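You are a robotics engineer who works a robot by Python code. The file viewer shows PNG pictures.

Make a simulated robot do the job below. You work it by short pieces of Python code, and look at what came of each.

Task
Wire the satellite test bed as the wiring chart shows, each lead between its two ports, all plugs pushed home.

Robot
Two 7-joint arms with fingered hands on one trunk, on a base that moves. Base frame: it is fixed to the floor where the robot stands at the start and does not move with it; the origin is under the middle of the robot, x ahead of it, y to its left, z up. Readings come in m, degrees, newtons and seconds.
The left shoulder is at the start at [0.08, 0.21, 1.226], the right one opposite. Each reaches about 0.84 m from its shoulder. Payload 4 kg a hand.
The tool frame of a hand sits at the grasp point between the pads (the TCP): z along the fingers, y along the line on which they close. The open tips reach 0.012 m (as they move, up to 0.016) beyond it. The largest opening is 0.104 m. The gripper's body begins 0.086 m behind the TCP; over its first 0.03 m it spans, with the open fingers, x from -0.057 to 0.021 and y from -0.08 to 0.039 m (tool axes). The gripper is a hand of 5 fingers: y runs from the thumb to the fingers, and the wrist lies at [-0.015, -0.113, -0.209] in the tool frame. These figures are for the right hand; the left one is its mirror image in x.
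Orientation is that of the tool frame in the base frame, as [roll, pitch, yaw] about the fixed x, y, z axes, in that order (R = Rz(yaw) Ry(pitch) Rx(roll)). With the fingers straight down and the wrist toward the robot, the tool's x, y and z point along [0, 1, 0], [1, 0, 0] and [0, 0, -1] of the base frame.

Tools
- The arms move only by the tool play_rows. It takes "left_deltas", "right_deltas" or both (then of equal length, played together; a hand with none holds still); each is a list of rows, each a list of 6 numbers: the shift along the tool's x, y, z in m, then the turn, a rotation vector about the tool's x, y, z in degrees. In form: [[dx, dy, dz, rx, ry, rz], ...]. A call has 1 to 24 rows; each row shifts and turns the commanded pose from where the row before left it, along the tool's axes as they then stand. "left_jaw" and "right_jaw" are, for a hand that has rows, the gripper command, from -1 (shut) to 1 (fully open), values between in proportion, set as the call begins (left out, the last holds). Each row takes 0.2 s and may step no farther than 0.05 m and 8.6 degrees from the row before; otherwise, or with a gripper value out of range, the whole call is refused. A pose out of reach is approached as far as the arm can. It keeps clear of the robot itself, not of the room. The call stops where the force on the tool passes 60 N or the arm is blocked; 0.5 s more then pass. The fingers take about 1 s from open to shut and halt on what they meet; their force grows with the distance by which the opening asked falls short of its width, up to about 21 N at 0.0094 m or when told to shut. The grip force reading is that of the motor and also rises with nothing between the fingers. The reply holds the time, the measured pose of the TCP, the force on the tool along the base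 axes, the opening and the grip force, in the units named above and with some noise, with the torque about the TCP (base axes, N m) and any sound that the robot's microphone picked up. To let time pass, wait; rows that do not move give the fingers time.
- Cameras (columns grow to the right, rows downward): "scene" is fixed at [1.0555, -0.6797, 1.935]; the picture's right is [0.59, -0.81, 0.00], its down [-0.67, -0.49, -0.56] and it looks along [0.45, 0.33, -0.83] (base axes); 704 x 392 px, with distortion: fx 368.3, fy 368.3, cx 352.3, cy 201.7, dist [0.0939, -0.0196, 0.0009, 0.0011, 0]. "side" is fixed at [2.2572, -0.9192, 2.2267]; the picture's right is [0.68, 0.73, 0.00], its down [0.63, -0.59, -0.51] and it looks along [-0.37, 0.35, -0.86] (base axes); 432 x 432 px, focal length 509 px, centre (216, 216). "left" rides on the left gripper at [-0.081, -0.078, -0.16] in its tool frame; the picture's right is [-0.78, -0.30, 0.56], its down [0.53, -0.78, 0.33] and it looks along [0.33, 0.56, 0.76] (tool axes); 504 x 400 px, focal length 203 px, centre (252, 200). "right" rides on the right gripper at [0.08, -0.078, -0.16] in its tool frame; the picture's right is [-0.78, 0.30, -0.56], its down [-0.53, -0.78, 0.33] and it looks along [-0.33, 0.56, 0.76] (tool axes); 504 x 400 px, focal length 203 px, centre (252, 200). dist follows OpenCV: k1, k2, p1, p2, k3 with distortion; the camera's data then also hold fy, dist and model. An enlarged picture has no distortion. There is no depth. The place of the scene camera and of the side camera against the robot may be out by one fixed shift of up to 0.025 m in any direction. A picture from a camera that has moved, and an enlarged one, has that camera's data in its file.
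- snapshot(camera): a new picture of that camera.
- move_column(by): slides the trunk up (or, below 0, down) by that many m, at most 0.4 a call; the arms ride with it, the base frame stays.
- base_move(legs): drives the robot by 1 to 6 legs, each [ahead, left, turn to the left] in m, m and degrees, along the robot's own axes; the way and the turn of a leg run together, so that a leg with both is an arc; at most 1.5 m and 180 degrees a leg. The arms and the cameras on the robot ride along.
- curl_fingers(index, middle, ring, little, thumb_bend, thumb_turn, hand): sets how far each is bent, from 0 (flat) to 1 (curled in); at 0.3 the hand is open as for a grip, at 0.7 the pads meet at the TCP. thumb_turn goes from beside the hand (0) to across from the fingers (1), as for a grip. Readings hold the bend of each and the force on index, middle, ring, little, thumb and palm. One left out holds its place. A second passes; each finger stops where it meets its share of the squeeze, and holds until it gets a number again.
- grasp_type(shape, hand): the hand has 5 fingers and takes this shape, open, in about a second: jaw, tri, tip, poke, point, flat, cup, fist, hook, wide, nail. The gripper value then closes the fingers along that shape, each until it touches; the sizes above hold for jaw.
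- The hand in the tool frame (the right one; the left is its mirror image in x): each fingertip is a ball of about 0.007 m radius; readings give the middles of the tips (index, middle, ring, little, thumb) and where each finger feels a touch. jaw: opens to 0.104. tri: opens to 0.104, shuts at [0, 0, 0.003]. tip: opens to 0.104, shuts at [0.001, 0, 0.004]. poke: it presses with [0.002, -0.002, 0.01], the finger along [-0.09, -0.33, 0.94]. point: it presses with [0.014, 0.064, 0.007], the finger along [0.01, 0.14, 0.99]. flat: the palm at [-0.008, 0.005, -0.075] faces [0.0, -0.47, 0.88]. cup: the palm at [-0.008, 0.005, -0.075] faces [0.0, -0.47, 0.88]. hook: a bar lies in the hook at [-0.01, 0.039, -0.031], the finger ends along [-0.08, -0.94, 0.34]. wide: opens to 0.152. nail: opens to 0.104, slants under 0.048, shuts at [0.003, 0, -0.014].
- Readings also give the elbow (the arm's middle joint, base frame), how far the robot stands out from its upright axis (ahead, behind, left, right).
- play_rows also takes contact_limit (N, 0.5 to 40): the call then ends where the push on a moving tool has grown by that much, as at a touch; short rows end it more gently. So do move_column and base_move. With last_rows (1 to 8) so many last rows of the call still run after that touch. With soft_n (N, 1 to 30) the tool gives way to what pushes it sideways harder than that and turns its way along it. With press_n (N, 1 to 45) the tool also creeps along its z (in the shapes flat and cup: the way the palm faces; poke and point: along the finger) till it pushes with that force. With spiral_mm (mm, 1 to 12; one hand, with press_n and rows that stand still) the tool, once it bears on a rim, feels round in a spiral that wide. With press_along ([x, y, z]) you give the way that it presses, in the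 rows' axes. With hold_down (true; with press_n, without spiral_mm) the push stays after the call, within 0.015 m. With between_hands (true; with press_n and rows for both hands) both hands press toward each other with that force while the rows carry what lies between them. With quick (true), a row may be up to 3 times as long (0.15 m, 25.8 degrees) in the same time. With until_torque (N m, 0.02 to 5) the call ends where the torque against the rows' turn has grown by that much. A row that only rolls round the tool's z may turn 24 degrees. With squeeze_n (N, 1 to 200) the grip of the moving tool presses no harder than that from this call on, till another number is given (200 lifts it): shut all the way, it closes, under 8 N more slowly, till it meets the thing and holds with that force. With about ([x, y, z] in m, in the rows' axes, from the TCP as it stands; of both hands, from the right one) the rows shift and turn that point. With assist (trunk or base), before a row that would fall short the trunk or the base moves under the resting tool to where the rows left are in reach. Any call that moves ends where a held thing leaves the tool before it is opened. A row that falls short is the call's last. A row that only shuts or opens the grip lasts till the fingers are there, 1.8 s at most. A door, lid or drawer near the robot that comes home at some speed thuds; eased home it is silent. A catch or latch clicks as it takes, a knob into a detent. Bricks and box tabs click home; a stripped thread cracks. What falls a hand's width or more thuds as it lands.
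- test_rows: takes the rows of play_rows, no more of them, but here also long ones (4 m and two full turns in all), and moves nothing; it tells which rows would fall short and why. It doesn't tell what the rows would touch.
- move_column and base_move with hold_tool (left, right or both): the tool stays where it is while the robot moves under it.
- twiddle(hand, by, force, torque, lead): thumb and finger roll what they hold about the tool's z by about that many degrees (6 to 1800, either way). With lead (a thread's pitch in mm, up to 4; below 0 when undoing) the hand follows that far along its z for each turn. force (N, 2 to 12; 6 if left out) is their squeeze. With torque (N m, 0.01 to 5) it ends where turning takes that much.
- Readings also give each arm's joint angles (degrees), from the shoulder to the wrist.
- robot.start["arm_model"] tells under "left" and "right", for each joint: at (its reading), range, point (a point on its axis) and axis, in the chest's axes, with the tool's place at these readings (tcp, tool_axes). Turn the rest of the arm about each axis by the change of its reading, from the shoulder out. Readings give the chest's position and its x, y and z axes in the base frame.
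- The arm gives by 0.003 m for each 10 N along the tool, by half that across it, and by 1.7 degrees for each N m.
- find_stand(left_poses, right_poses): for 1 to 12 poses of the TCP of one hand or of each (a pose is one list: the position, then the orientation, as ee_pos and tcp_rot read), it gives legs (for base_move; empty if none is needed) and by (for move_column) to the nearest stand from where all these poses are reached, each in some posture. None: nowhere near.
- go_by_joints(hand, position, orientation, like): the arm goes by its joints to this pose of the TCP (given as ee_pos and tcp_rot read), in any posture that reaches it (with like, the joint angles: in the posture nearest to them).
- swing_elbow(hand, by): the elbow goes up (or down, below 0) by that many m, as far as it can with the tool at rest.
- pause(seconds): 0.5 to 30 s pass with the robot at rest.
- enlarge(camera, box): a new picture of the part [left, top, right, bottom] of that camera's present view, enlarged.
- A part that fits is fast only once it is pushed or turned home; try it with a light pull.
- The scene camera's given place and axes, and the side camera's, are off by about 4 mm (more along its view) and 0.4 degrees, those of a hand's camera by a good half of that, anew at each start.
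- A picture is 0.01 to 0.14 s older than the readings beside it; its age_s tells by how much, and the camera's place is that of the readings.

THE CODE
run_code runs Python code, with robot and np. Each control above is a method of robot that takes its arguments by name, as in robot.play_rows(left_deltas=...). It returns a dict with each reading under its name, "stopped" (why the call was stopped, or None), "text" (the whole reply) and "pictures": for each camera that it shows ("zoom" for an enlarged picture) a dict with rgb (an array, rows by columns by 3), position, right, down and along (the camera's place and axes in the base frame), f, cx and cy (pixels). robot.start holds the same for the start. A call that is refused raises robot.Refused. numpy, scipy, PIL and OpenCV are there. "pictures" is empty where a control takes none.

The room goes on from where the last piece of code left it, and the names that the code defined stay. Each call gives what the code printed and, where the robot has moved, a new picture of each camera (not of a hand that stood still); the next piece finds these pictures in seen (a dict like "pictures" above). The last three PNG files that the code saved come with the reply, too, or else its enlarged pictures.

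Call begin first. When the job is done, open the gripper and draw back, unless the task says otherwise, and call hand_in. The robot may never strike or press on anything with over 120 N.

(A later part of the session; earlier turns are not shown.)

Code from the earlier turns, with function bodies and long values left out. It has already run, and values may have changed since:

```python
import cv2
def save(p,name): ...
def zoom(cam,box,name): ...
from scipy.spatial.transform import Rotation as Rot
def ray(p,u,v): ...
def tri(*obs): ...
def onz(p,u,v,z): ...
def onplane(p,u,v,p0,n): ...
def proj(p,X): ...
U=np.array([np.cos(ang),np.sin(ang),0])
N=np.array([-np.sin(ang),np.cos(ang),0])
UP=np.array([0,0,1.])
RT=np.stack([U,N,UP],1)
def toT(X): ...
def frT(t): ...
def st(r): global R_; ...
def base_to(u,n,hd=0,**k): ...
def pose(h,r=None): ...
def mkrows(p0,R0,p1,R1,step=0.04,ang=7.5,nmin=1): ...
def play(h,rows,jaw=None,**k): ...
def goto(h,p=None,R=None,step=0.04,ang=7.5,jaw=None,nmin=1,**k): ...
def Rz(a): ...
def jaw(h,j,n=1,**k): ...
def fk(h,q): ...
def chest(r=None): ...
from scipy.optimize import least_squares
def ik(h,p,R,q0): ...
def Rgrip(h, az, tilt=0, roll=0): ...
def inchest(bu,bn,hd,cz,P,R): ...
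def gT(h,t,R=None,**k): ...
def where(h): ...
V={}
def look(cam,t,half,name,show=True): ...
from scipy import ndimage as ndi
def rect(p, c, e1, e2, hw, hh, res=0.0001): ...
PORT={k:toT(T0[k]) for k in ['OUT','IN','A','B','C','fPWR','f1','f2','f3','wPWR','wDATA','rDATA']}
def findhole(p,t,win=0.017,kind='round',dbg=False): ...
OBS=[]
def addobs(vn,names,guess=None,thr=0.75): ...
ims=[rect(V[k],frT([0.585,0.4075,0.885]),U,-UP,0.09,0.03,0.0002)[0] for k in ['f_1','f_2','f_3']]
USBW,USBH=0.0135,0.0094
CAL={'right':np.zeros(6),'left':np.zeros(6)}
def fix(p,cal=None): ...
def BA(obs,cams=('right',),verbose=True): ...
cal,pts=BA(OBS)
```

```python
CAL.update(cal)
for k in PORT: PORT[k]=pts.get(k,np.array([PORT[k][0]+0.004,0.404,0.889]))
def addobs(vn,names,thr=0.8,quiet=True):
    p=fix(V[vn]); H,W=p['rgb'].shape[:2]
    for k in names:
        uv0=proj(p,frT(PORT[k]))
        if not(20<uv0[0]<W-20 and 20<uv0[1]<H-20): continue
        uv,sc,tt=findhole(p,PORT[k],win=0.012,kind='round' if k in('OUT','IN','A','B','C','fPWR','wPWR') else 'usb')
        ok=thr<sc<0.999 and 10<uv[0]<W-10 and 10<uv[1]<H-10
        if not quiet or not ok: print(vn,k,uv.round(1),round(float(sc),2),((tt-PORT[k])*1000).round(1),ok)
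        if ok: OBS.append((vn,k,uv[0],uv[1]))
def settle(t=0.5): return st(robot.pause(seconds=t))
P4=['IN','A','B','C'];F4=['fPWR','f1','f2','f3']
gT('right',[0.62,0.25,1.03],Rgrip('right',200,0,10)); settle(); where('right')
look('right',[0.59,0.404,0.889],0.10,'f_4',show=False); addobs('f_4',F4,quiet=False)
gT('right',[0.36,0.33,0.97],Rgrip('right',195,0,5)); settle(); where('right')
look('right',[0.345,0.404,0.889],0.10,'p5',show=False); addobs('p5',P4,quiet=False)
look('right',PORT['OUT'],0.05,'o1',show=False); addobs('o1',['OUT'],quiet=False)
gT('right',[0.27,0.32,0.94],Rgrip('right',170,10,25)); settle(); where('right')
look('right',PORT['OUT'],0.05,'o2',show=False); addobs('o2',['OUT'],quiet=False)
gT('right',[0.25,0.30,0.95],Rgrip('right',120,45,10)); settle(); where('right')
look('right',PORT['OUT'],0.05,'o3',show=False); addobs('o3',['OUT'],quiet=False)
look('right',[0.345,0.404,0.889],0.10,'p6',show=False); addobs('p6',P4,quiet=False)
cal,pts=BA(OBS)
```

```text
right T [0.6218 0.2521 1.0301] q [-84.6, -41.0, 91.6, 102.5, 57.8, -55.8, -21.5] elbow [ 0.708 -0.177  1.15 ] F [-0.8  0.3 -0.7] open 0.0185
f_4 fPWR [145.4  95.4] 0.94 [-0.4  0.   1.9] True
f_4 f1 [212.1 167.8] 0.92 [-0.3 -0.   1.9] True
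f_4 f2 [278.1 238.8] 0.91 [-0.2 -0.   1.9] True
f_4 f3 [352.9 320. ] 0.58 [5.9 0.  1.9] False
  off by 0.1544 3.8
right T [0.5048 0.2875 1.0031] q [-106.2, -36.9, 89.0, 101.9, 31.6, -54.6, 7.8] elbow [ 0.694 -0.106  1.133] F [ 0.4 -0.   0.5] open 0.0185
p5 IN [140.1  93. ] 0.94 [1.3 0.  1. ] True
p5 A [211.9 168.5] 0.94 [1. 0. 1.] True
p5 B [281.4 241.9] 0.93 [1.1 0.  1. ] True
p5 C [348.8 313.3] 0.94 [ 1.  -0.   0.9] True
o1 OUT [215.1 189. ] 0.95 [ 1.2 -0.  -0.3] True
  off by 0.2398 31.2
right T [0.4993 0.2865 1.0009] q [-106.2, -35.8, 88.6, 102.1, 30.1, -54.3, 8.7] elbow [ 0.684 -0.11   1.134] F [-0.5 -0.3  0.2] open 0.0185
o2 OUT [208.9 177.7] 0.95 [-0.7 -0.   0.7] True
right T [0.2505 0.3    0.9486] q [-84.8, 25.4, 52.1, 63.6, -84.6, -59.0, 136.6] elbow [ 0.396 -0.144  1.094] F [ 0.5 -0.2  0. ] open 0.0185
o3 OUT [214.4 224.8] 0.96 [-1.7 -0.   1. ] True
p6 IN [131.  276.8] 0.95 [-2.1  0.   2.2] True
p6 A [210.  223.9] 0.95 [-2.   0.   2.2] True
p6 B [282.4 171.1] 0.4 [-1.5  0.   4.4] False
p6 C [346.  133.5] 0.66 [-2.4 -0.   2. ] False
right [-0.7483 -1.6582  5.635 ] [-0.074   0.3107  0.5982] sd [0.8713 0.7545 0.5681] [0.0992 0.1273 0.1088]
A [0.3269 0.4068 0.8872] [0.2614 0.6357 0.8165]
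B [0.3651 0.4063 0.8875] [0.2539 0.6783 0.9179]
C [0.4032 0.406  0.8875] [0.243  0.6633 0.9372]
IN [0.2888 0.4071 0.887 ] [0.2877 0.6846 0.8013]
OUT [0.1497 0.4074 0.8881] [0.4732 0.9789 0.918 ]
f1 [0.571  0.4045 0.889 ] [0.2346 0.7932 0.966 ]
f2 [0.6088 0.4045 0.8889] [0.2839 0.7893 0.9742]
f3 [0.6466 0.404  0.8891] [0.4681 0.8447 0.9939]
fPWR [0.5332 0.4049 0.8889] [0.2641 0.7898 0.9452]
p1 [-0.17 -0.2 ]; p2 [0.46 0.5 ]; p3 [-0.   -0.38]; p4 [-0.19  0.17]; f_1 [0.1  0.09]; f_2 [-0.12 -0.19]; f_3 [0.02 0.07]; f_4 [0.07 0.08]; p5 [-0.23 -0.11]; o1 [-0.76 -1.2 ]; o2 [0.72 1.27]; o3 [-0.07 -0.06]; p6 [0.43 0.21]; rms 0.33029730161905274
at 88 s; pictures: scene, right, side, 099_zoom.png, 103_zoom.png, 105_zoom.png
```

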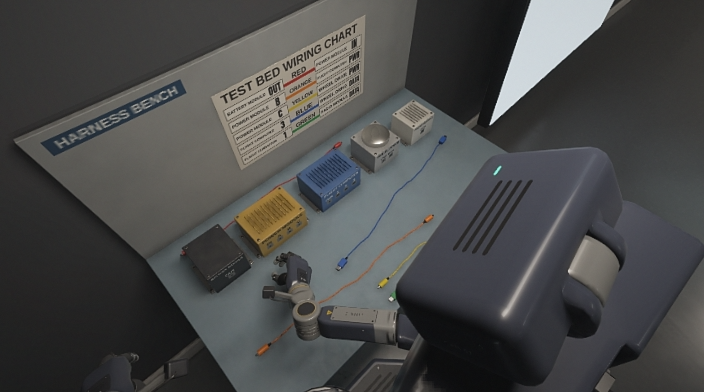

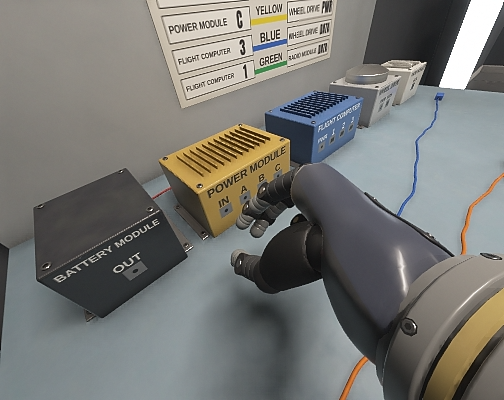

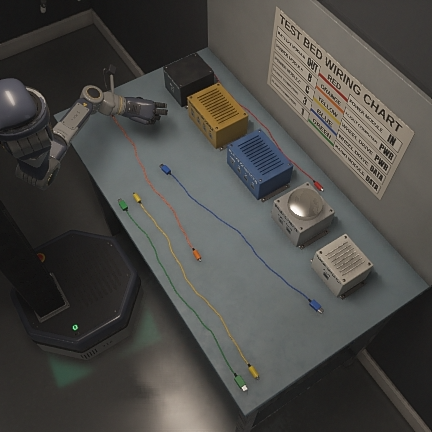

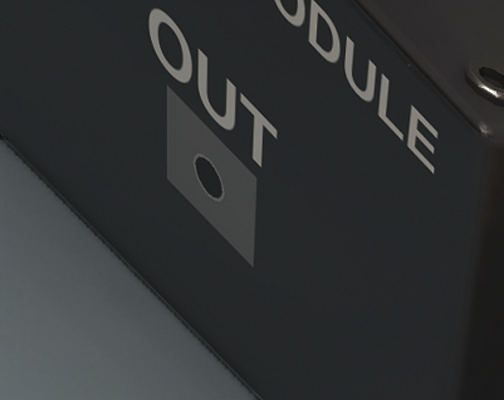

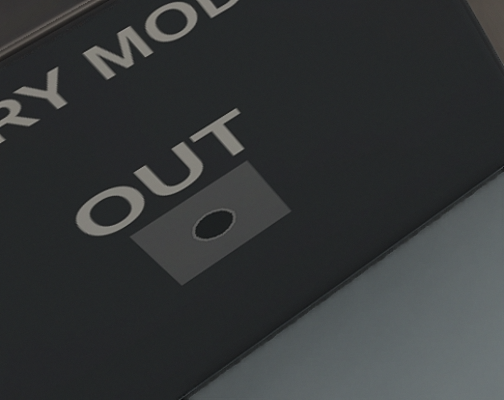

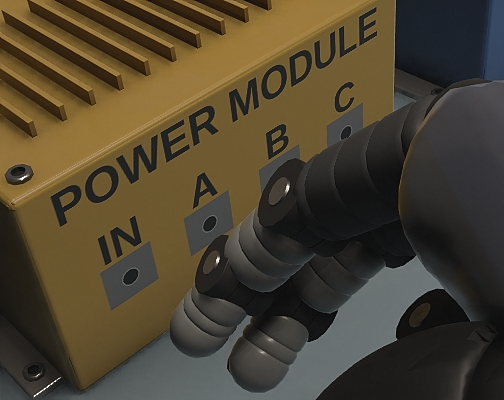

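```python
for k in range(5):
    p=look('right',PORT['OUT'],0.05,'t',show=False); uv,sc,tt=findhole(fix(p),PORT['OUT'],win=0.012)
    print(toT(p['position']),p['along'],uv.round(2),p['cx'],p['cy'],tt)
for k in range(4):
    r=settle(); print(r['right_ee_pos'],r['right_tcp_rot'],r['robot x, y, heading'],r['chest position'],r['right_force'])
p0,R0=pose('right')
t=robot.test_rows(right_deltas=mkrows(p0,R0,frT([0.2,0.3,1.0]),Rgrip('right',190))); print({k:v for k,v in t.items() if k not in R_ or k in('text','stopped')})
t=robot.test_rows(right_deltas=mkrows(p0,R0,frT([0.3,0.3,1.0]),Rgrip('right',100))); print({k:v for k,v in t.items() if k not in R_ or k in('text','stopped')})
```

```text
[0.185  0.1995 1.103 ] [ 0.5423  0.5131 -0.6653] [214.38 224.78] 939.6 -216.9 [0.151 0.404 0.89 ]
[0.185  0.1995 1.103 ] [ 0.5423  0.5131 -0.6653] [214.38 224.78] 939.6 -216.9 [0.151 0.404 0.89 ]
[0.185  0.1995 1.103 ] [ 0.5423  0.5131 -0.6653] [214.38 224.78] 939.6 -216.9 [0.151 0.404 0.89 ]
[0.185  0.1995 1.103 ] [ 0.5423  0.5131 -0.6653] [214.38 224.78] 939.6 -216.9 [0.151 0.404 0.89 ]
[0.185  0.1995 1.103 ] [ 0.5423  0.5131 -0.6653] [214.38 224.78] 939.6 -216.9 [0.151 0.404 0.89 ]
[1.2813, -0.2566, 0.9486] [166.0, -44.2, 119.2] [1.2424, -0.7772, 80.0] [1.24, -0.7728, 1.3724] [0.4, -0.2, 0.4]
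[1.2813, -0.2566, 0.9486] [166.0, -44.2, 119.2] [1.2424, -0.7772, 80.0] [1.2401, -0.7728, 1.3724] [0.7, 0.4, 0.4]
[1.2813, -0.2566, 0.9486] [166.0, -44.2, 119.2] [1.2424, -0.7772, 80.0] [1.2401, -0.7728, 1.3724] [-0.3, -0.3, -0.9]
[1.2813, -0.2566, 0.9486] [166.0, -44.2, 119.2] [1.2424, -0.7772, 80.0] [1.2401, -0.7728, 1.3724] [-1.8, -1.3, 1.0]
{'stopped': None, 'text': 'every row is in reach\nright fingertips at the last pose, as now bent (base frame): [[1.222, -0.231, 0.997], [1.24, -0.231, 0.997], [1.256, -0.254, 1.056], [1.267, -0.255, 1.063], [1.231, -0.264, 0.998]]', 'every row is in reach': '', 'right fingertips at the last pose, as now bent (base frame)': [[1.222, -0.231, 0.997], [1.24, -0.231, 0.997], [1.256, -0.254, 1.056], [1.267, -0.255, 1.063], [1.231, -0.264, 0.998]]}
{'stopped': None, 'text': 'every row is in reach\nright fingertips at the last pose, as now bent (base frame): [[1.345, -0.255, 0.997], [1.345, -0.273, 0.997], [1.322, -0.289, 1.056], [1.321, -0.3, 1.063], [1.312, -0.264, 0.998]]', 'every row is in reach': '', 'right fingertips at the last pose, as now bent (base frame)': [[1.345, -0.255, 0.997], [1.345, -0.273, 0.997], [1.322, -0.289, 1.056], [1.321, -0.3, 1.063], [1.312, -0.264, 0.998]]}
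at 90 s; pictures: scene, side, 112_zoom.png, 114_zoom.png, 116_zoom.png
```

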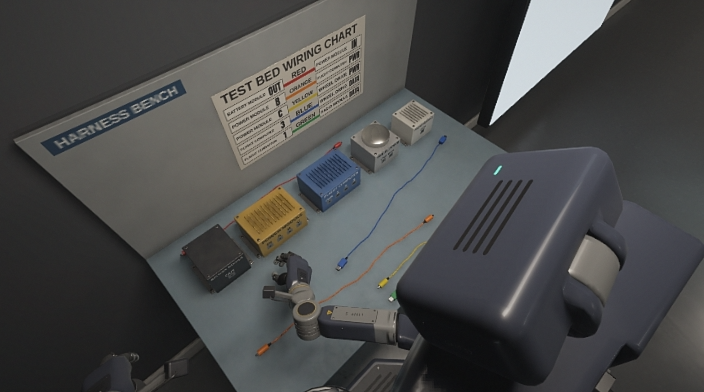

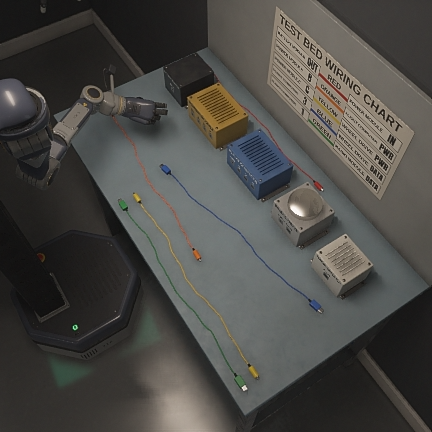

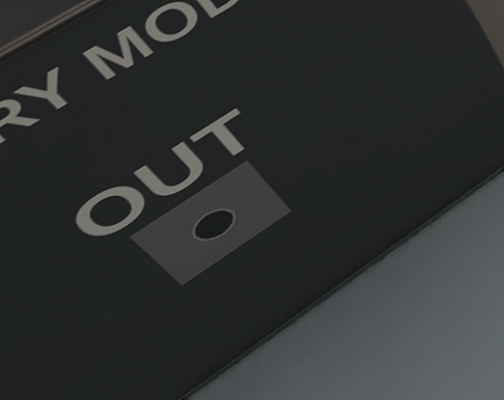

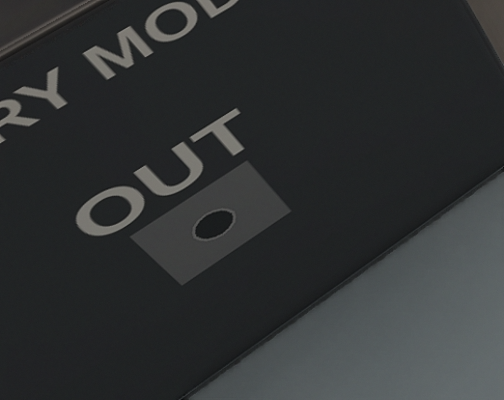

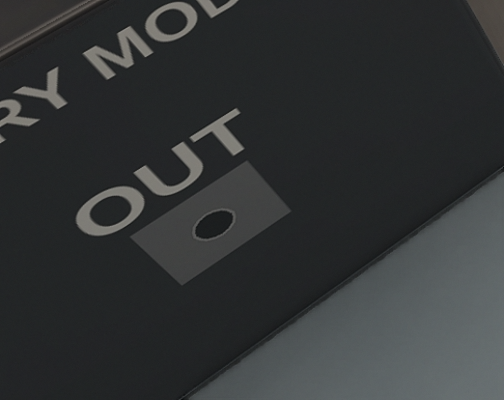

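```python
def reach(h,rows):
    # merge into <=24 rows for the test
    t=robot.test_rows(**{h+'_deltas':rows}); return t['text'].startswith('every row'),t['text']
def goto(h,p=None,R=None,step=0.04,ang=7.5,jaw=None,nmin=1,test=True,**k):
    p0,R0=pose(h)
    p=p0 if p is None else np.array(p,float); R=R0 if R is None else R
    rows=mkrows(p0,R0,p,R,step,ang,nmin)
    if test:
        ok,txt=reach(h,rows if len(rows)<=24 else mkrows(p0,R0,p,R,9,900,24))
        if not ok: raise Exception('not in reach: '+txt)
    r=play(h,rows,jaw,**k)
    p1,R1=pose(h); e=np.linalg.norm(p1-p); ea=np.degrees(np.linalg.norm(Rot.from_matrix(R1.T@R).as_rotvec()))
    if e>0.006 or ea>1.5: print('  off by',round(e,4),round(ea,1))
    return r
gT('right',[0.45,0.22,1.08],Rgrip('right',110,20,0))
gT('right',[0.72,0.10,1.12],Rgrip('right',110,10,0)); where('right')
gT('left',[0.25,0.25,1.08],Rgrip('left',-22,45,0),jaw=-0.58); settle(); where('left'); print(R_['left_fingertips'])
p=look('side',toT(pose('left')[0])+[0,0,0.03],0.11,'hs')
P,R=pose('left')
im,xs,ys=rect(p,P-0.03*R[:,2]+np.array([0,0,0.016]),R[:,1],R[:,2],0.08,0.07,0.0002); save(im,'r1.png')
```

```text
right T [0.7209 0.1042 1.1163] q [-27.7, 22.8, 73.0, 133.5, -24.8, -98.1, 8.5] elbow [ 0.444 -0.046  1.094] F [-0.5 -0.1 -0.1] open 0.0185
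left T [0.2529 0.2455 1.0788] q [50.3, 27.6, -59.9, 96.1, 66.7, -71.6, 9.2] elbow [-0.016 -0.068  1.106] F [-0.5 -0.9  0.6] open 0.0214
[[-0.0093, 0.0185, 0.0035], [0.0093, 0.0181, 0.0039], [0.0255, -0.0064, -0.0554], [0.036, -0.0084, -0.0627], [0.0, -0.0189, 0.0022]]
at 97 s; pictures: scene, right, left, side, hs.png, r1.png
```

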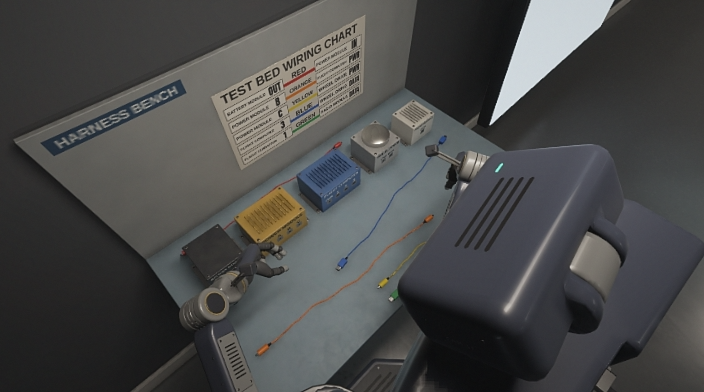

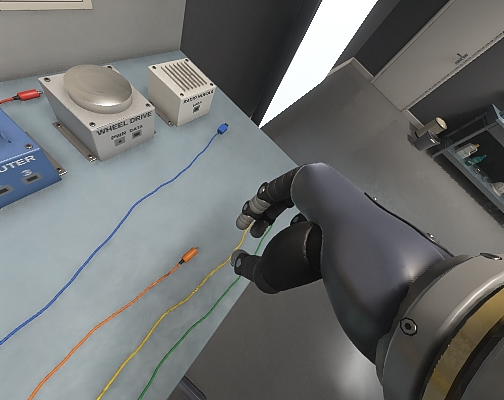

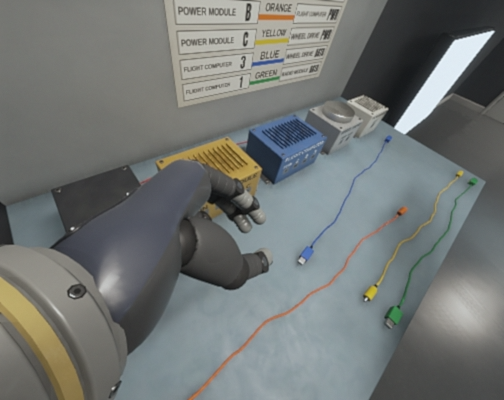

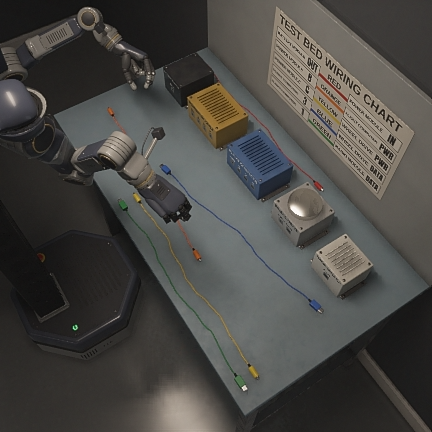

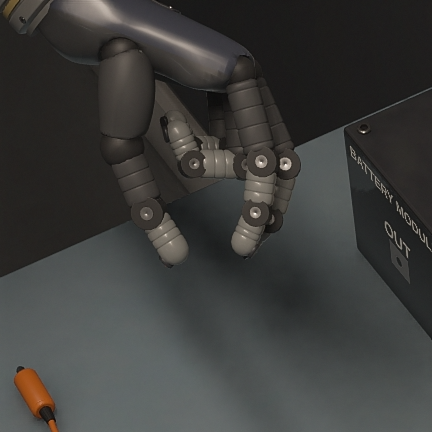

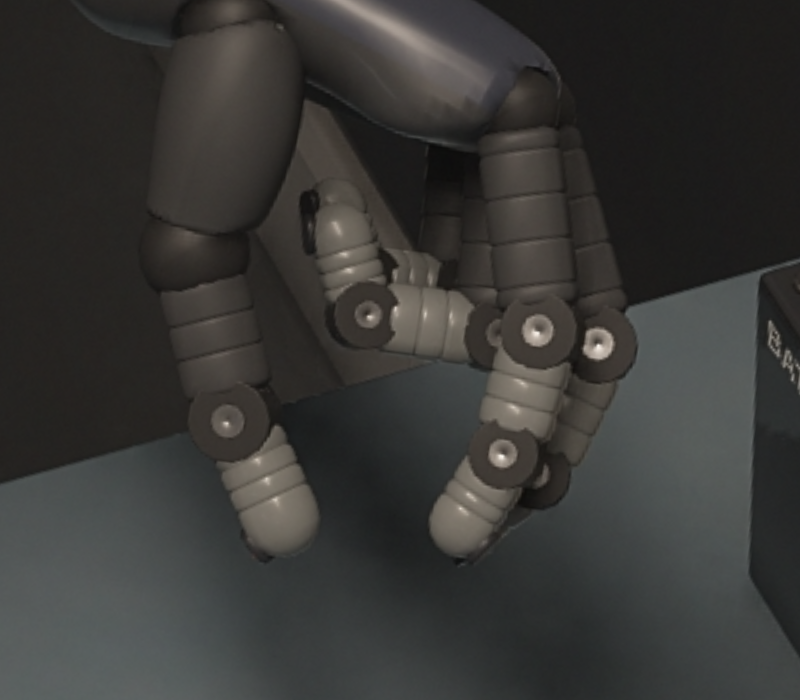

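```python
OBS=[o for o in OBS if o[0] not in('o1','o2')]
cal,pts=BA(OBS,verbose=False); CAL.update(cal); PORT.update(pts)
for nm,t,R in [('l1',[0.30,0.25,1.02],Rgrip('left',-15,0,10)),('l2',[0.25,0.31,0.95],Rgrip('left',0,0,25)),('l3',[0.2,0.30,0.97],Rgrip('left',20,10,15)),('l4',[0.27,0.27,1.0],Rgrip('left',50,20,10)),('l5',[0.27,0.28,0.98],Rgrip('left',80,35,0))]:
    try:
        gT('left',t,R); settle(); where('left')
    except Exception as ex: print(nm,str(ex)[:200]); continue
    look('left',[0.345,0.404,0.889],0.09,nm,show=False); addobs(nm,P4,quiet=False)
    look('left',PORT['OUT'],0.05,nm+'o',show=False); addobs(nm+'o',['OUT'],quiet=False)
cal,pts=BA(OBS,cams=('right','left'))
save(V['l2'],'a.png')
```

```text
code19:22: RuntimeWarning: invalid value encountered in sqrt
  s=least_squares(f,x0,x_scale=0.001); cov=np.linalg.inv(s.jac.T@s.jac); sd=np.sqrt(np.diag(cov))
left T [0.2961 0.2543 1.0202] q [31.9, 22.6, -77.0, 104.8, -4.6, -70.0, 37.1] elbow [ 0.017 -0.052  1.094] F [ 0.1  0.  -0.6] open 0.0215
l1 IN [126.6 296.5] 0.33 [-0.4  0.   9.3] False
l1 A [219.7 230.6] 0.96 [1.7 0.  0. ] True
l1 B [297.6 153.8] 0.96 [2.3 0.  0.4] True
l1 C [377.8  75.1] 0.96 [2.8 0.  0.6] True
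Traceback (most recent call last):
  File "code23", line 9, in <module>
    look('left',PORT['OUT'],0.05,nm+'o',show=False); addobs(nm+'o',['OUT'],quiet=False)
    ~~~~^^^^^^^^^^^^^^^^^^^^^^^^^^^^^^^^^^^^^^^^^^^
  File "code15", line 8, in look
    r=robot.enlarge(camera=cam,box=[int(round(x)) for x in box]); p=dict(r['pictures']['zoom']); p['cam']=cam
Refused: the box must be [left, top, right, bottom]
at 100 s; pictures: scene, left, side, 138_zoom.png
```

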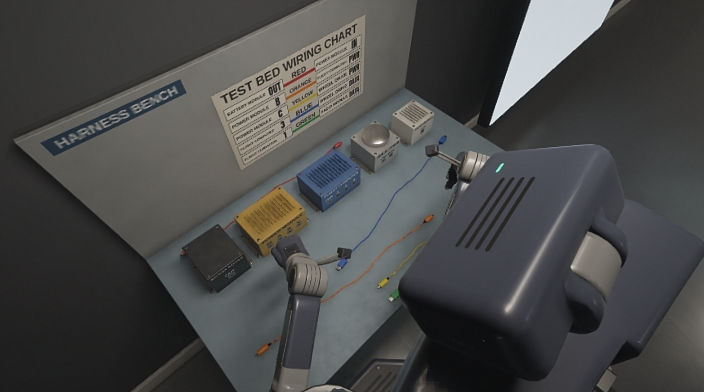

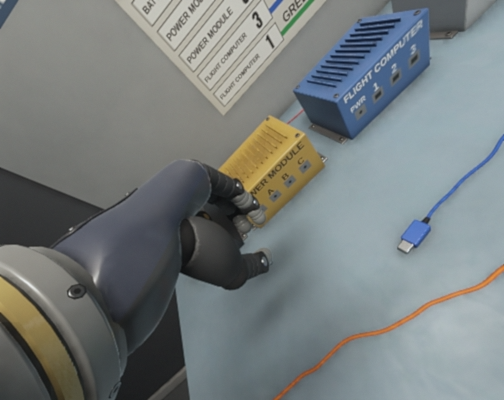

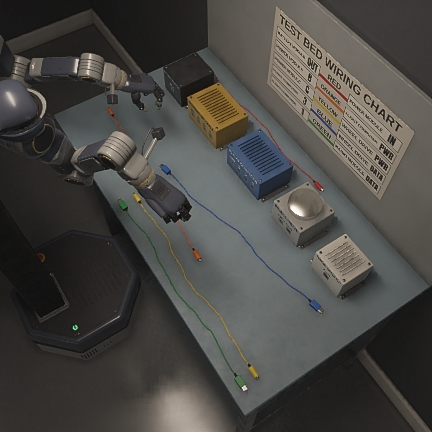

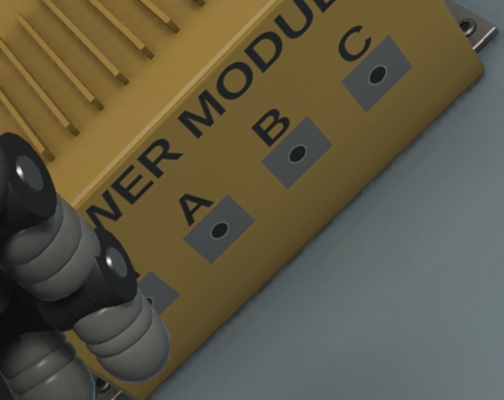

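```python
print(PORT['OUT']); PORT['OUT']=np.array([0.1505,0.406,0.888]); OBS=[o for o in OBS if o[1]!='OUT']
look('left',[0.59,0.404,0.889],0.09,'l1f',show=False); addobs('l1f',F4)
for nm,t,R in [('l2',[0.25,0.31,0.95],Rgrip('left',0,0,25)),('l3',[0.2,0.30,0.97],Rgrip('left',20,10,15)),('l4',[0.27,0.27,1.0],Rgrip('left',50,20,10)),('l5',[0.27,0.28,0.98],Rgrip('left',80,35,0))]:
    try:
        gT('left',t,R); settle(); where('left')
    except Exception as ex: print(nm,str(ex)[:200]); continue
    look('left',[0.345,0.404,0.889],0.09,nm,show=False); addobs(nm,P4,quiet=False)
cal,pts=BA(OBS,cams=('right','left'))
save(V['l2'],'a.png')
```

```text
[ 0.2281 -0.0111  1.3255]
left T [0.2497 0.3139 0.9518] q [40.9, 9.6, -78.8, 87.4, -40.2, -45.2, 59.6] elbow [ 0.05  -0.117  1.076] F [-1.  -0.3 -0.1] open 0.0215
l2 IN [115.7 281.3] 0.97 [-0.1 -0.   0.9] True
l2 A [206.3 224.8] 0.97 [ 0.8 -0.   1. ] True
l2 B [306.4 163. ] 0.97 [1.5 0.  1.1] True
l2 C [416.8  94.4] 0.97 [2.1 0.  1.3] True
left T [0.2001 0.2957 0.9684] q [45.1, 5.6, -72.8, 96.5, -30.6, -57.4, 58.7] elbow [ 0.066 -0.134  1.074] F [ 0.3  0.1 -0.1] open 0.0215
l3 IN [ 84.9 236.1] 0.96 [ 1.3 -0.   0.4] True
l3 A [198.1 209.3] 0.96 [2.  0.  0.5] True
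l3 B [327.5 178.9] 0.96 [ 2.4 -0.   0.8] True
l3 C [472.9 144.9] 0.62 [2.  0.  0.9] False
left T [0.2705 0.2724 1.0016] q [2.9, 24.1, -61.8, 89.6, -30.0, -97.2, 107.6] elbow [ 0.068 -0.025  1.095] F [ 0.7  0.4 -0.2] open 0.0215
l4 IN [ 98.4 151.5] 0.95 [ 0.4 -0.   0.1] True
l4 A [203.4 181.8] 0.96 [ 1.3 -0.   0.4] True
l4 B [324.9 217.4] 0.96 [ 1.9 -0.   0.9] True
l4 C [467.3 259. ] 0.92 [2.3 0.  1.2] True
left T [0.2717 0.2799 0.9781] q [-9.0, 26.5, -52.6, 78.2, -28.1, -102.8, 144.3] elbow [ 0.098 -0.016  1.098] F [ 0.5 -0.2  0.2] open 0.0215
l5 IN [146.1  68.5] 0.95 [-1.3  0.  -0.6] True
l5 A [217.4 153.3] 0.95 [-0.3  0.  -0.2] True
l5 B [299.3 251.5] 0.96 [ 0.2 -0.   0.4] True
l5 C [396.  366.9] 0.96 [0.7 0.  0.9] True
right [ 1.0251 -2.3859  4.6743] [-0.0911  0.0897  0.2998] sd [0.6967 0.6883 0.4246] [0.0965 0.1078 0.0917]
left [ 3.9536 -1.3056  1.5679] [-0.4477 -0.7367  0.0462] sd [0.7379 0.643  0.5518] [0.0921 0.1161 0.0649]
A [0.3267 0.4052 0.8885] [0.1695 0.4641 0.6355]
B [0.3649 0.4052 0.8885] [0.1766 0.4976 0.694 ]
C [0.4031 0.4053 0.8885] [0.1975 0.5362 0.7361]
IN [0.2886 0.4051 0.8884] [0.1894 0.4837 0.6355]
f1 [0.5709 0.4037 0.8901] [0.2227 0.5518 0.695 ]
f2 [0.6088 0.404  0.8899] [0.2738 0.5953 0.741 ]
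f3 [0.6468 0.4042 0.8896] [0.4483 0.7102 0.8315]
fPWR [0.5332 0.4036 0.8901] [0.214  0.5209 0.6592]
p1 [-0.37 -0.24]; p2 [0.56 0.55]; p3 [ 0.23 -0.24]; p4 [-0.21 -0.01]; f_1 [0.05 0.07]; f_2 [-0.08 -0.25]; f_3 [ 0.02 -0.08]; f_4 [0.06 0.29]; p5 [-0.42 -0.2 ]; p6 [0.67 0.62]; l1 [-0.09 -0.09]; l1f [0.06 0.11]; l2 [0.15 0.08]; l3 [-0.15 -0.06]; l4 [-0.44 -0.5 ]; l5 [0.43 0.41]; rms 0.31541651434941526
at 107 s; pictures: scene, left, side, a.png
```

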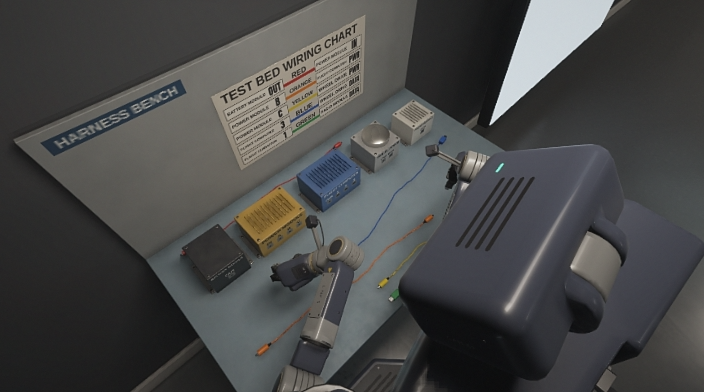

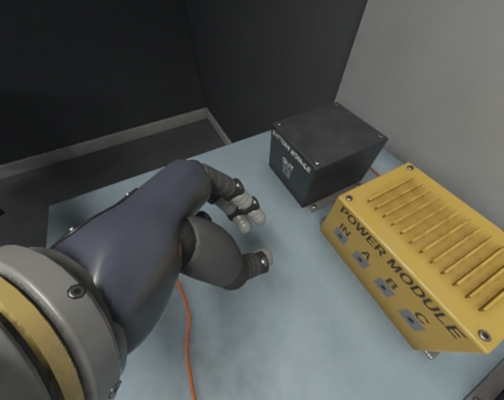

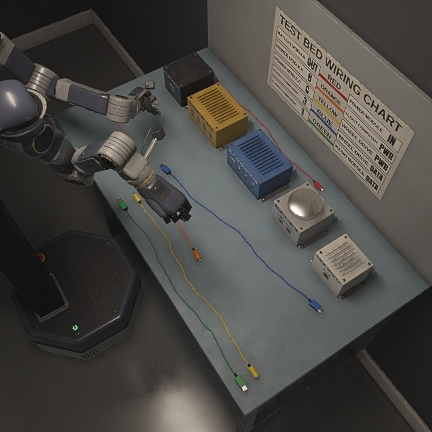

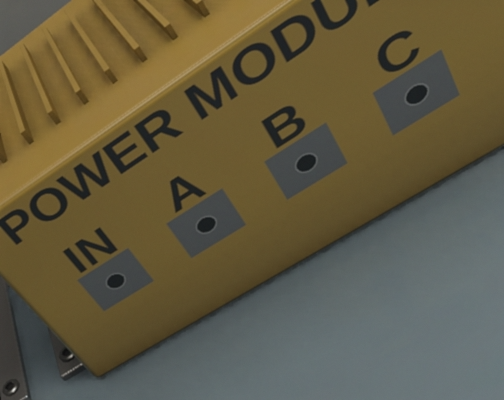

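```python
CAL.update(cal); PORT.update(pts)
gT('left',[0.05,0.18,1.1],Rgrip('left',10,0,0)); where('left')
ZT=0.852
gT('right',[0.55,0.2,1.02],Rgrip('right',170,0,0)); settle(); where('right')
look('right',[0.42,0.217,ZT+0.007],0.06,'b1')
gT('right',[0.47,0.2,0.95],Rgrip('right',180,0,0)); settle(); where('right')
look('right',[0.42,0.217,ZT+0.007],0.05,'b2')
gT('right',[0.50,0.27,0.92],Rgrip('right',165,25,10)); settle(); where('right')
look('right',[0.42,0.217,ZT+0.007],0.05,'b3');
```

```text
left T [0.0496 0.179  1.1014] q [45.0, 9.3, -35.2, 130.6, 4.8, -101.1, 4.2] elbow [ 0.062 -0.124  1.074] F [-0.1 -0.8 -0.1] open 0.0215
right T [0.5466 0.1986 1.0205] q [-62.5, -8.1, 65.2, 120.2, 1.7, -80.0, 10.1] elbow [ 0.549 -0.18   1.078] F [ 0.6  0.4 -0.2] open 0.0185
right T [0.4726 0.201  0.951 ] q [-67.6, -15.2, 50.3, 110.6, -1.8, -65.8, 22.4] elbow [ 0.597 -0.187  1.086] F [-0.1 -0.1  0.7] open 0.0185
right T [0.4989 0.2709 0.92  ] q [-63.9, -16.2, 59.2, 93.4, 22.6, -32.9, 21.0] elbow [ 0.589 -0.198  1.09 ] F [-0.3 -0.3 -1.2] open 0.0185
at 116 s; pictures: scene, right, left, side, b1.png, b2.png, b3.png
```

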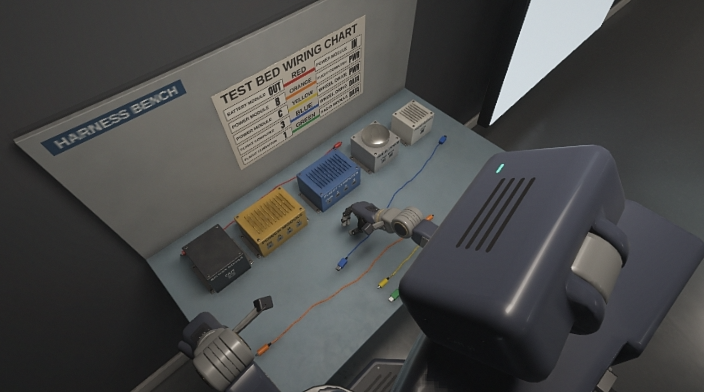

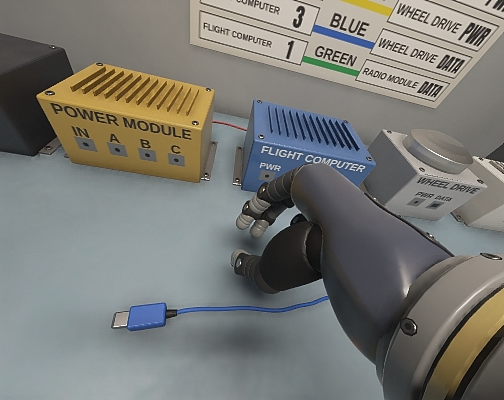

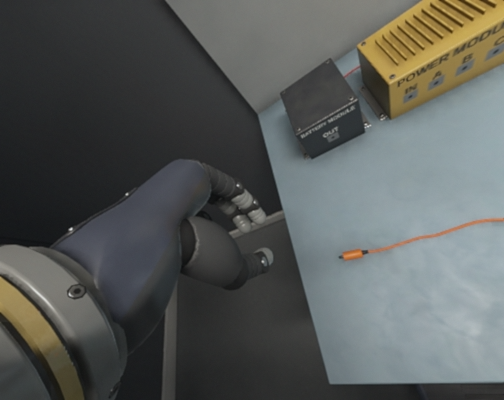

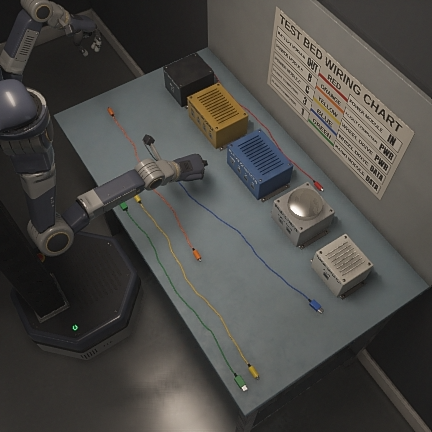

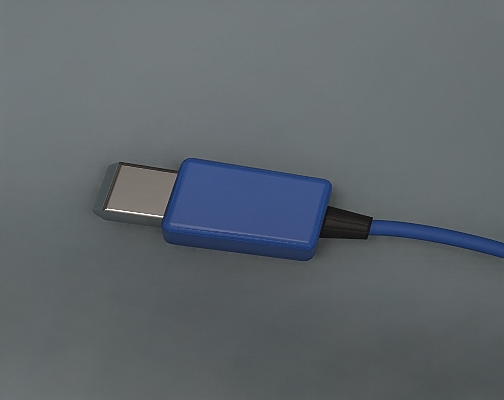

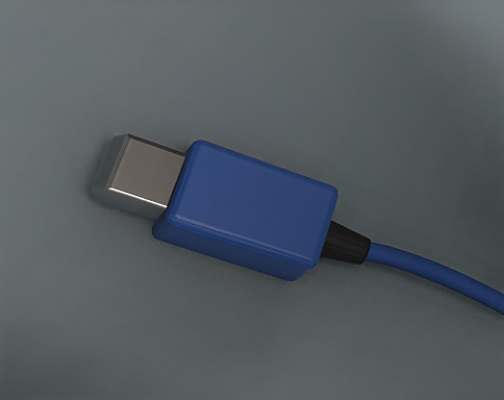

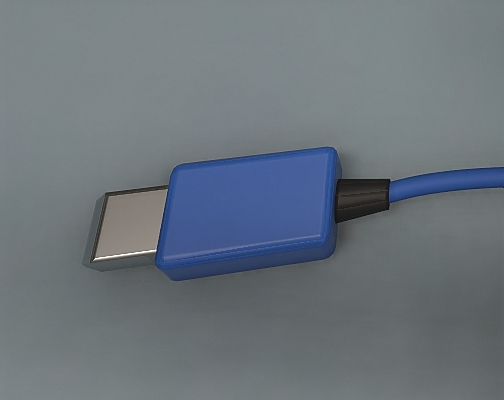

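```python
b1,b2,b3=[fix(V[k]) for k in('b1','b2','b3')]
for nm,o in {'shell far':[(120,163),(129,136),(106,195)],'shell near':[(106,207),(108,188),(93,258)],'boot end':[(371,228),(368,252),(389,194)],
 'body fr far':[(186,161),(196,144),(177,167)],'body fr near':[(167,223),(170,214),(165,254)],'body re far':[(328,183),(334,190),(332,151)],'body re near':[(313,246),(313,261),(328,235)]}.items():
    x,res=tri(*[(p,*uv) for p,uv in zip((b1,b2,b3),o)]); print(nm,toT(x),res*1000)
ims=[rect(p,frT([0.42,0.217,0.864]),U,-N,0.045,0.02,0.0001)[0] for p in (b1,b2,b3)]
save(np.vstack(ims),'r1.png')
```

```text
shell far [0.3957 0.2205 0.8599] [0.3846 0.5163 0.6469]
shell near [0.3977 0.2103 0.8591] [0.5193 0.7078 0.7354]
boot end [0.447  0.2243 0.8568] [0.408  0.4108 0.6414]
body fr far [0.4066 0.2255 0.8606] [0.3656 0.7148 1.0061]
body fr near [0.4094 0.2112 0.859 ] [0.3576 0.4886 0.8277]
body re far [0.4343 0.2307 0.8606] [0.4196 0.2567 0.5347]
body re near [0.4376 0.2159 0.8593] [0.6483 0.0721 0.6754]
at 116 s; pictures: r1.png
```

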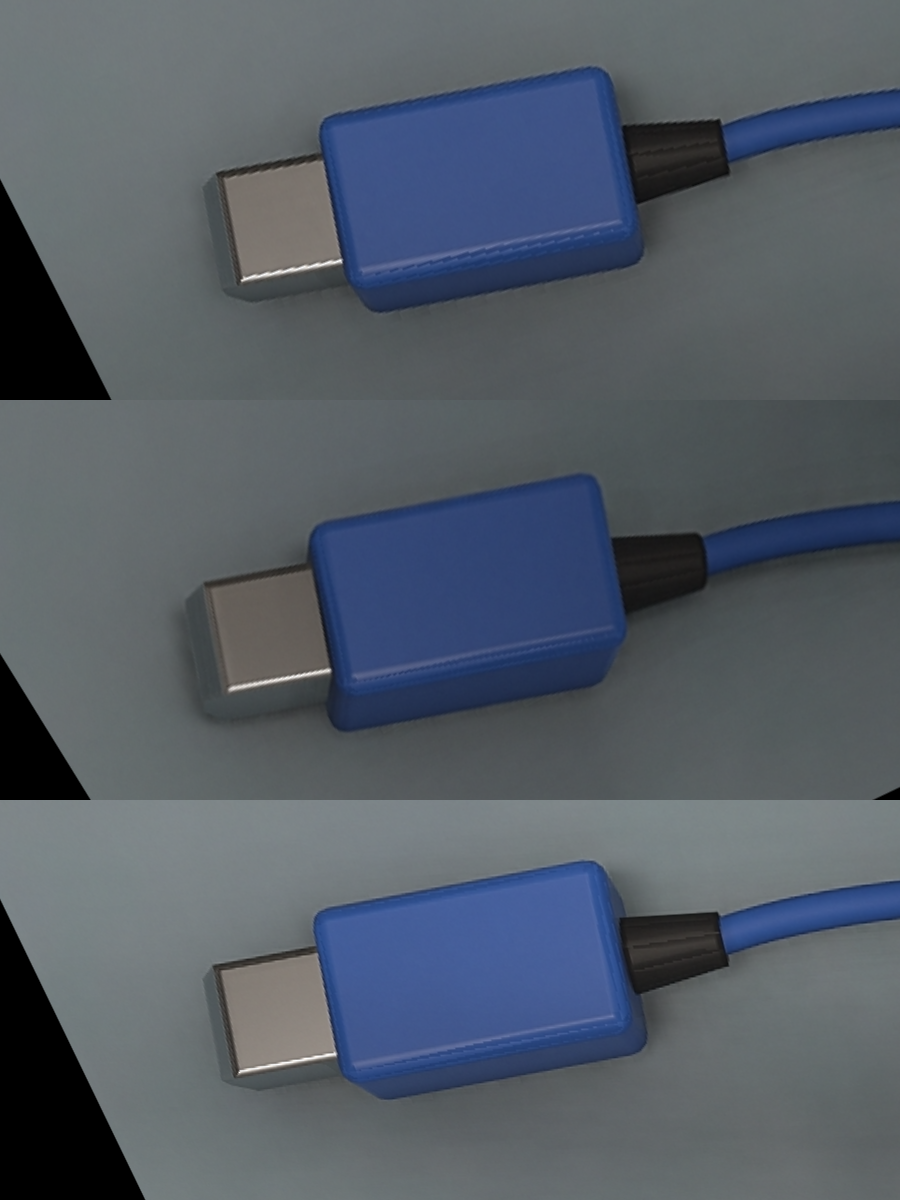

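```python
from scipy.spatial import ConvexHull
HUE={'blue':(110,10,90),'green':(66,16,70),'yellow':(24,6,120),'orange':(11,5,120),'red':(0,6,110)}
def cmask(rgb,col):
    hsv=cv2.cvtColor(cv2.GaussianBlur(rgb,(0,0),0.8),cv2.COLOR_RGB2HSV).astype(int); h0,dh,smin=HUE[col]
    d=np.abs((hsv[...,0]-h0+90)%180-90); return (d<=dh)&(hsv[...,1]>=smin)&(hsv[...,2]>28)
_sp=np.array([[np.cos(a)*np.cos(b),np.sin(a)*np.cos(b),np.sin(b)] for a in np.arange(0,6.28,np.pi/8) for b in np.arange(-np.pi/2,np.pi/2+.01,np.pi/8)])
DIM={'usb':np.array([0.030,0.018,0.012,0.002]),'bar':np.array([0.030,0.015,0.015,0.0015])}
KIND={'blue':'usb','green':'usb','yellow':'bar','orange':'bar','red':'bar'}
def bodypts(kind,dim=None):
    L,W,H,r=DIM[kind] if dim is None else dim
    if kind=='usb': return np.sign(_sp+1e-9)*np.array([L/2-r,W/2-r,H/2-r])+_sp*r
    a=np.arange(0,6.283,np.pi/18); out=[]
    for s in(-1,1):
        for b in np.linspace(0,np.pi/2,4):
            rr=W/2-r+r*np.cos(b); out.append(np.stack([np.full_like(a,s*(L/2-r+r*np.sin(b))),rr*np.cos(a),rr*np.sin(a)],1))
    return np.vstack(out)
def projn(p,X):
    X=X-p['position']; z=X@p['along']; return np.stack([p['cx']+p['f']*(X@p['right'])/z,p['cy']+p['f']*(X@p['down'])/z],1)
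def Rplug(az,el,ro): return RT@Rot.from_euler('ZYX',[az,-el,ro],degrees=True).as_matrix()   # x = toward the tip
def sdist(poly,pts):
    eq=ConvexHull(poly).equations; return (pts@eq[:,:2].T+eq[:,2]).max(1)
def contour(p,col,c,R,margin=0.006):
    m=cmask(p['rgb'],col).astype(np.uint8); sc=p['f']/((c-p['position'])@p['along'])
    k=max(1,int(sc*0.0004))*2+1; m=cv2.morphologyEx(m,cv2.MORPH_CLOSE,np.ones((k,k),np.uint8)); m=cv2.morphologyEx(m,cv2.MORPH_OPEN,np.ones((3,3),np.uint8))
    poly=projn(p,c+bodypts(KIND[col])@R.T); hull=np.zeros_like(m); cv2.fillConvexPoly(hull,np.round(poly[ConvexHull(poly).vertices]).astype(np.int32),1)
    lab,n=ndi.label(m); keep=np.zeros_like(m)
    ov=[((lab==j)&(hull>0)).sum() for j in range(1,n+1)]
    for j in range(n):
        if ov[j]>0.15*max(ov) and ov[j]>0.4*(lab==j+1).sum() or ov[j]==max(ov): keep[lab==j+1]=1
    cs,_=cv2.findContours(keep,cv2.RETR_EXTERNAL,cv2.CHAIN_APPROX_NONE); pts=np.vstack([q[:,0] for q in cs]).astype(float)+0.5
    H,W=m.shape; pts=pts[(pts[:,0]>2)&(pts[:,0]<W-2)&(pts[:,1]>2)&(pts[:,1]<H-2)]
    pts=pts[sdist(poly,pts)<margin*sc]
    return pts[::max(1,len(pts)//250)],sc
def fitplug(views,col,x0,sig=(10,10,10,10,10,10),dims=False,margin=0.008,show='fit'):
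    # x = [u,n,z (m), az, el, roll (deg)] in the table frame; sig in mm, deg
    ps=[fix(V[v]) for v in views]; kind=KIND[col]; x0=np.array(x0,float); S=np.array([1e-3]*3+[1]*3)
    cs=[contour(p,col,frT(x0[:3]),Rplug(*x0[3:]),margin) for p in ps]
    y=np.zeros(6+(4 if dims else 0))
    def res(y,s):
        x=x0+y[:6]*S; dim=DIM[kind]+y[6:]*1e-3 if dims else None; X=frT(x[:3])+bodypts(kind,dim)@Rplug(*x[3:]).T; r=[]
        for p,(pts,sc) in zip(ps,cs):
            d=(sdist(projn(p,X),pts)+0.5)/sc*1000
            if s is None: r.append(d); continue
            ss=np.where(d<0,s,3*s); r.append(np.sign(d)*ss*np.sqrt(np.log1p((d/ss)**2))/0.15*np.sqrt(25/len(d)))
        if s is None: return r
        return np.concatenate(r+[y[:6]/np.array(sig),y[6:]/3])
    for s in(2,0.6,0.2): o=least_squares(res,y,args=(s,),diff_step=None,x_scale=1); y=o.x
    x=x0+y[:6]*S; sd=np.sqrt(np.diag(np.linalg.inv(o.jac.T@o.jac)))
    print('fit',col,x[:3].round(4),x[3:].round(1),'sd',sd[:6].round(2),'inl',[round(float((abs(d)<0.3).mean()),2) for d in res(y,None)],('dim',(DIM[kind]*1000+y[6:]).round(2)) if dims else '')
    if show: save(np.hstack([overlay(p,col,x,c[0]) for p,c in zip(ps,cs)]),show+'.png')
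    return x
TIP={'usb':0.014,'bar':0.012}
def overlay(p,col,x,pts=None):
    im=np.ascontiguousarray((255*(p['rgb']/255.)**0.75).astype(np.uint8)); kind=KIND[col]; R=Rplug(*x[3:]); c=frT(x[:3]); L=DIM[kind][0]
    def dr(P,colr,closed=True): cv2.polylines(im,[np.round((P-0.5)*16).astype(np.int32)],closed,colr,1,cv2.LINE_AA,4)
    poly=projn(p,c+bodypts(kind)@R.T); dr(poly[ConvexHull(poly).vertices],(255,255,255))
    if kind=='usb': sec=np.array([[0,1,1],[0,1,-1],[0,-1,-1],[0,-1,1]])*np.array([0,0.006,0.004])
    else: a=np.arange(0,6.28,0.4); sec=np.stack([0*a,np.cos(a),np.sin(a)],1)*0.00275
    P=np.vstack([sec+[L/2,0,0],sec+[L/2+TIP[kind]-0.002,0,0],sec*0.7+[L/2+TIP[kind],0,0]]); poly=projn(p,c+P@R.T); dr(poly[ConvexHull(poly).vertices],(255,0,255))
    if pts is not None:
        for q in pts[::3].astype(int): im[q[1],q[0]]=(255,255,0)
    return cv2.resize(im,(int(im.shape[1]*400/im.shape[0]),400)) if im.shape[0]!=400 else im
x=fitplug(['b1','b2','b3'],'blue',[0.422,0.221,0.856,190,0,0],dims=True)
```

```text
fit blue [0.4226 0.2207 0.8542] [189.8  -2.7  -5.4] sd [0.07 0.11 0.34 0.21 0.38 1.07] inl [0.52, 0.52, 0.55] ('dim', array([25.61, 14.54, 17.48, -1.92]))
at 116 s; pictures: fit.png
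```

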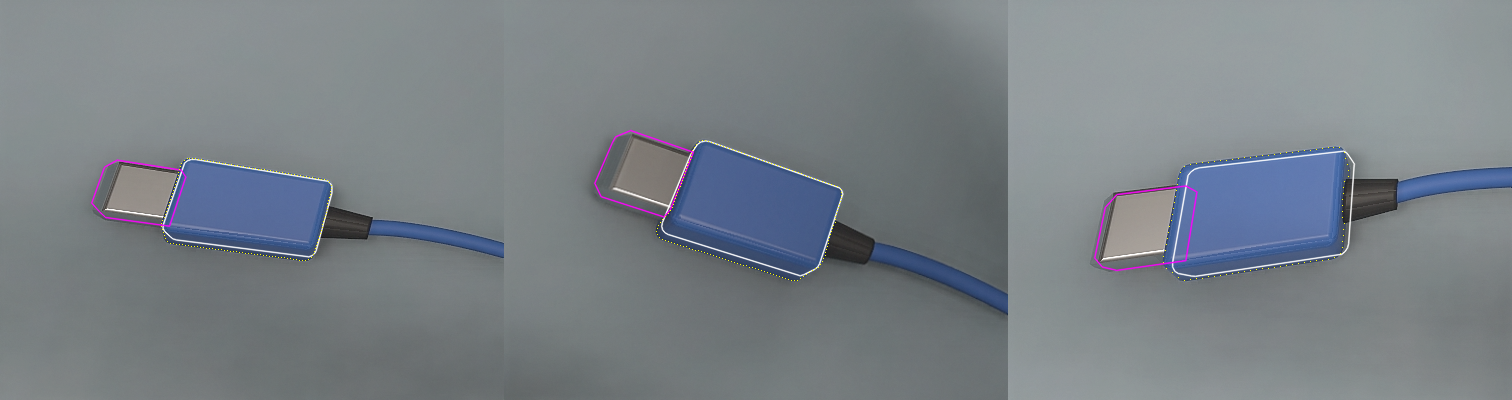

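```python
def shifted(p,s):
    q=dict(p); q['position']=p['position']+(s[0]*p['right']+s[1]*p['down'])*1e-3; return q
def fitplug(views,col,x0,sig=(10,10,10,10,10,10),dims=False,margin=0.008,show='fit',vs=0.6,pics=None):
    ps=pics or [fix(V[v]) for v in views]; kind=KIND[col]; x0=np.array(x0,float); S=np.array([1e-3]*3+[1]*3)
    cs=[contour(p,col,frT(x0[:3]),Rplug(*x0[3:]),margin) for p in ps]
    nv=len(ps); y=np.zeros(6+2*nv+(4 if dims else 0)); nd=6+2*nv
    def res(y,s):
        x=x0+y[:6]*S; dim=DIM[kind]+y[nd:]*1e-3 if dims else None; X=frT(x[:3])+bodypts(kind,dim)@Rplug(*x[3:]).T; r=[]
        for j,(p,(pts,sc)) in enumerate(zip(ps,cs)):
            d=(sdist(projn(shifted(p,y[6+2*j:8+2*j]),X),pts)+0.5)/sc*1000
            if s is None: r.append(d); continue
            ss=np.where(d<0,s,3*s); r.append(np.sign(d)*ss*np.sqrt(np.log1p((d/ss)**2))/0.15*np.sqrt(25/len(d)))
        if s is None: return r
        return np.concatenate(r+[y[:6]/np.array(sig),y[6:nd]/vs]+([y[nd:]/np.array([3,3,3,0.3])] if dims else []))
    def jac(y,s):
        return np.stack([(res(y+e*0.02,s)-res(y-e*0.02,s))/0.04 for e in np.eye(len(y))],1)
    for s in(1.5,0.5,0.15): o=least_squares(res,y,jac=jac,args=(s,),x_scale=1,max_nfev=25); y=o.x
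    x=x0+y[:6]*S; sd=np.sqrt(np.diag(np.linalg.inv(o.jac.T@o.jac)))
    print('fit',col,x[:3].round(4),x[3:].round(1),'sd',sd[:6].round(2),'inl',[round(float((abs(d)<0.3).mean()),2) for d in res(y,None)],'vs',y[6:nd].round(1),('dim',(DIM[kind]*1000+y[nd:]).round(2)) if dims else '')
    if show: save(np.hstack([overlay(shifted(p,y[6+2*j:8+2*j]),col,x,c[0]) for j,(p,c) in enumerate(zip(ps,cs))]),show+'.png')
    return x
x=fitplug(['b1','b2','b3'],'blue',[0.422,0.221,0.856,190,0,0],sig=(10,10,10,10,1,1),dims=True)
```

```text
fit blue [0.4222 0.2201 0.8552] [190.4  -0.8   0.2] sd [0.34 0.47 1.51 0.2  0.52 0.81] inl [0.99, 0.86, 0.92] vs [-0.4 -0.2  0.1 -0.4  0.6  0.5] ('dim', array([30.24, 18.2 , 14.67,  2.01]))
at 116 s; pictures: fit.png
```

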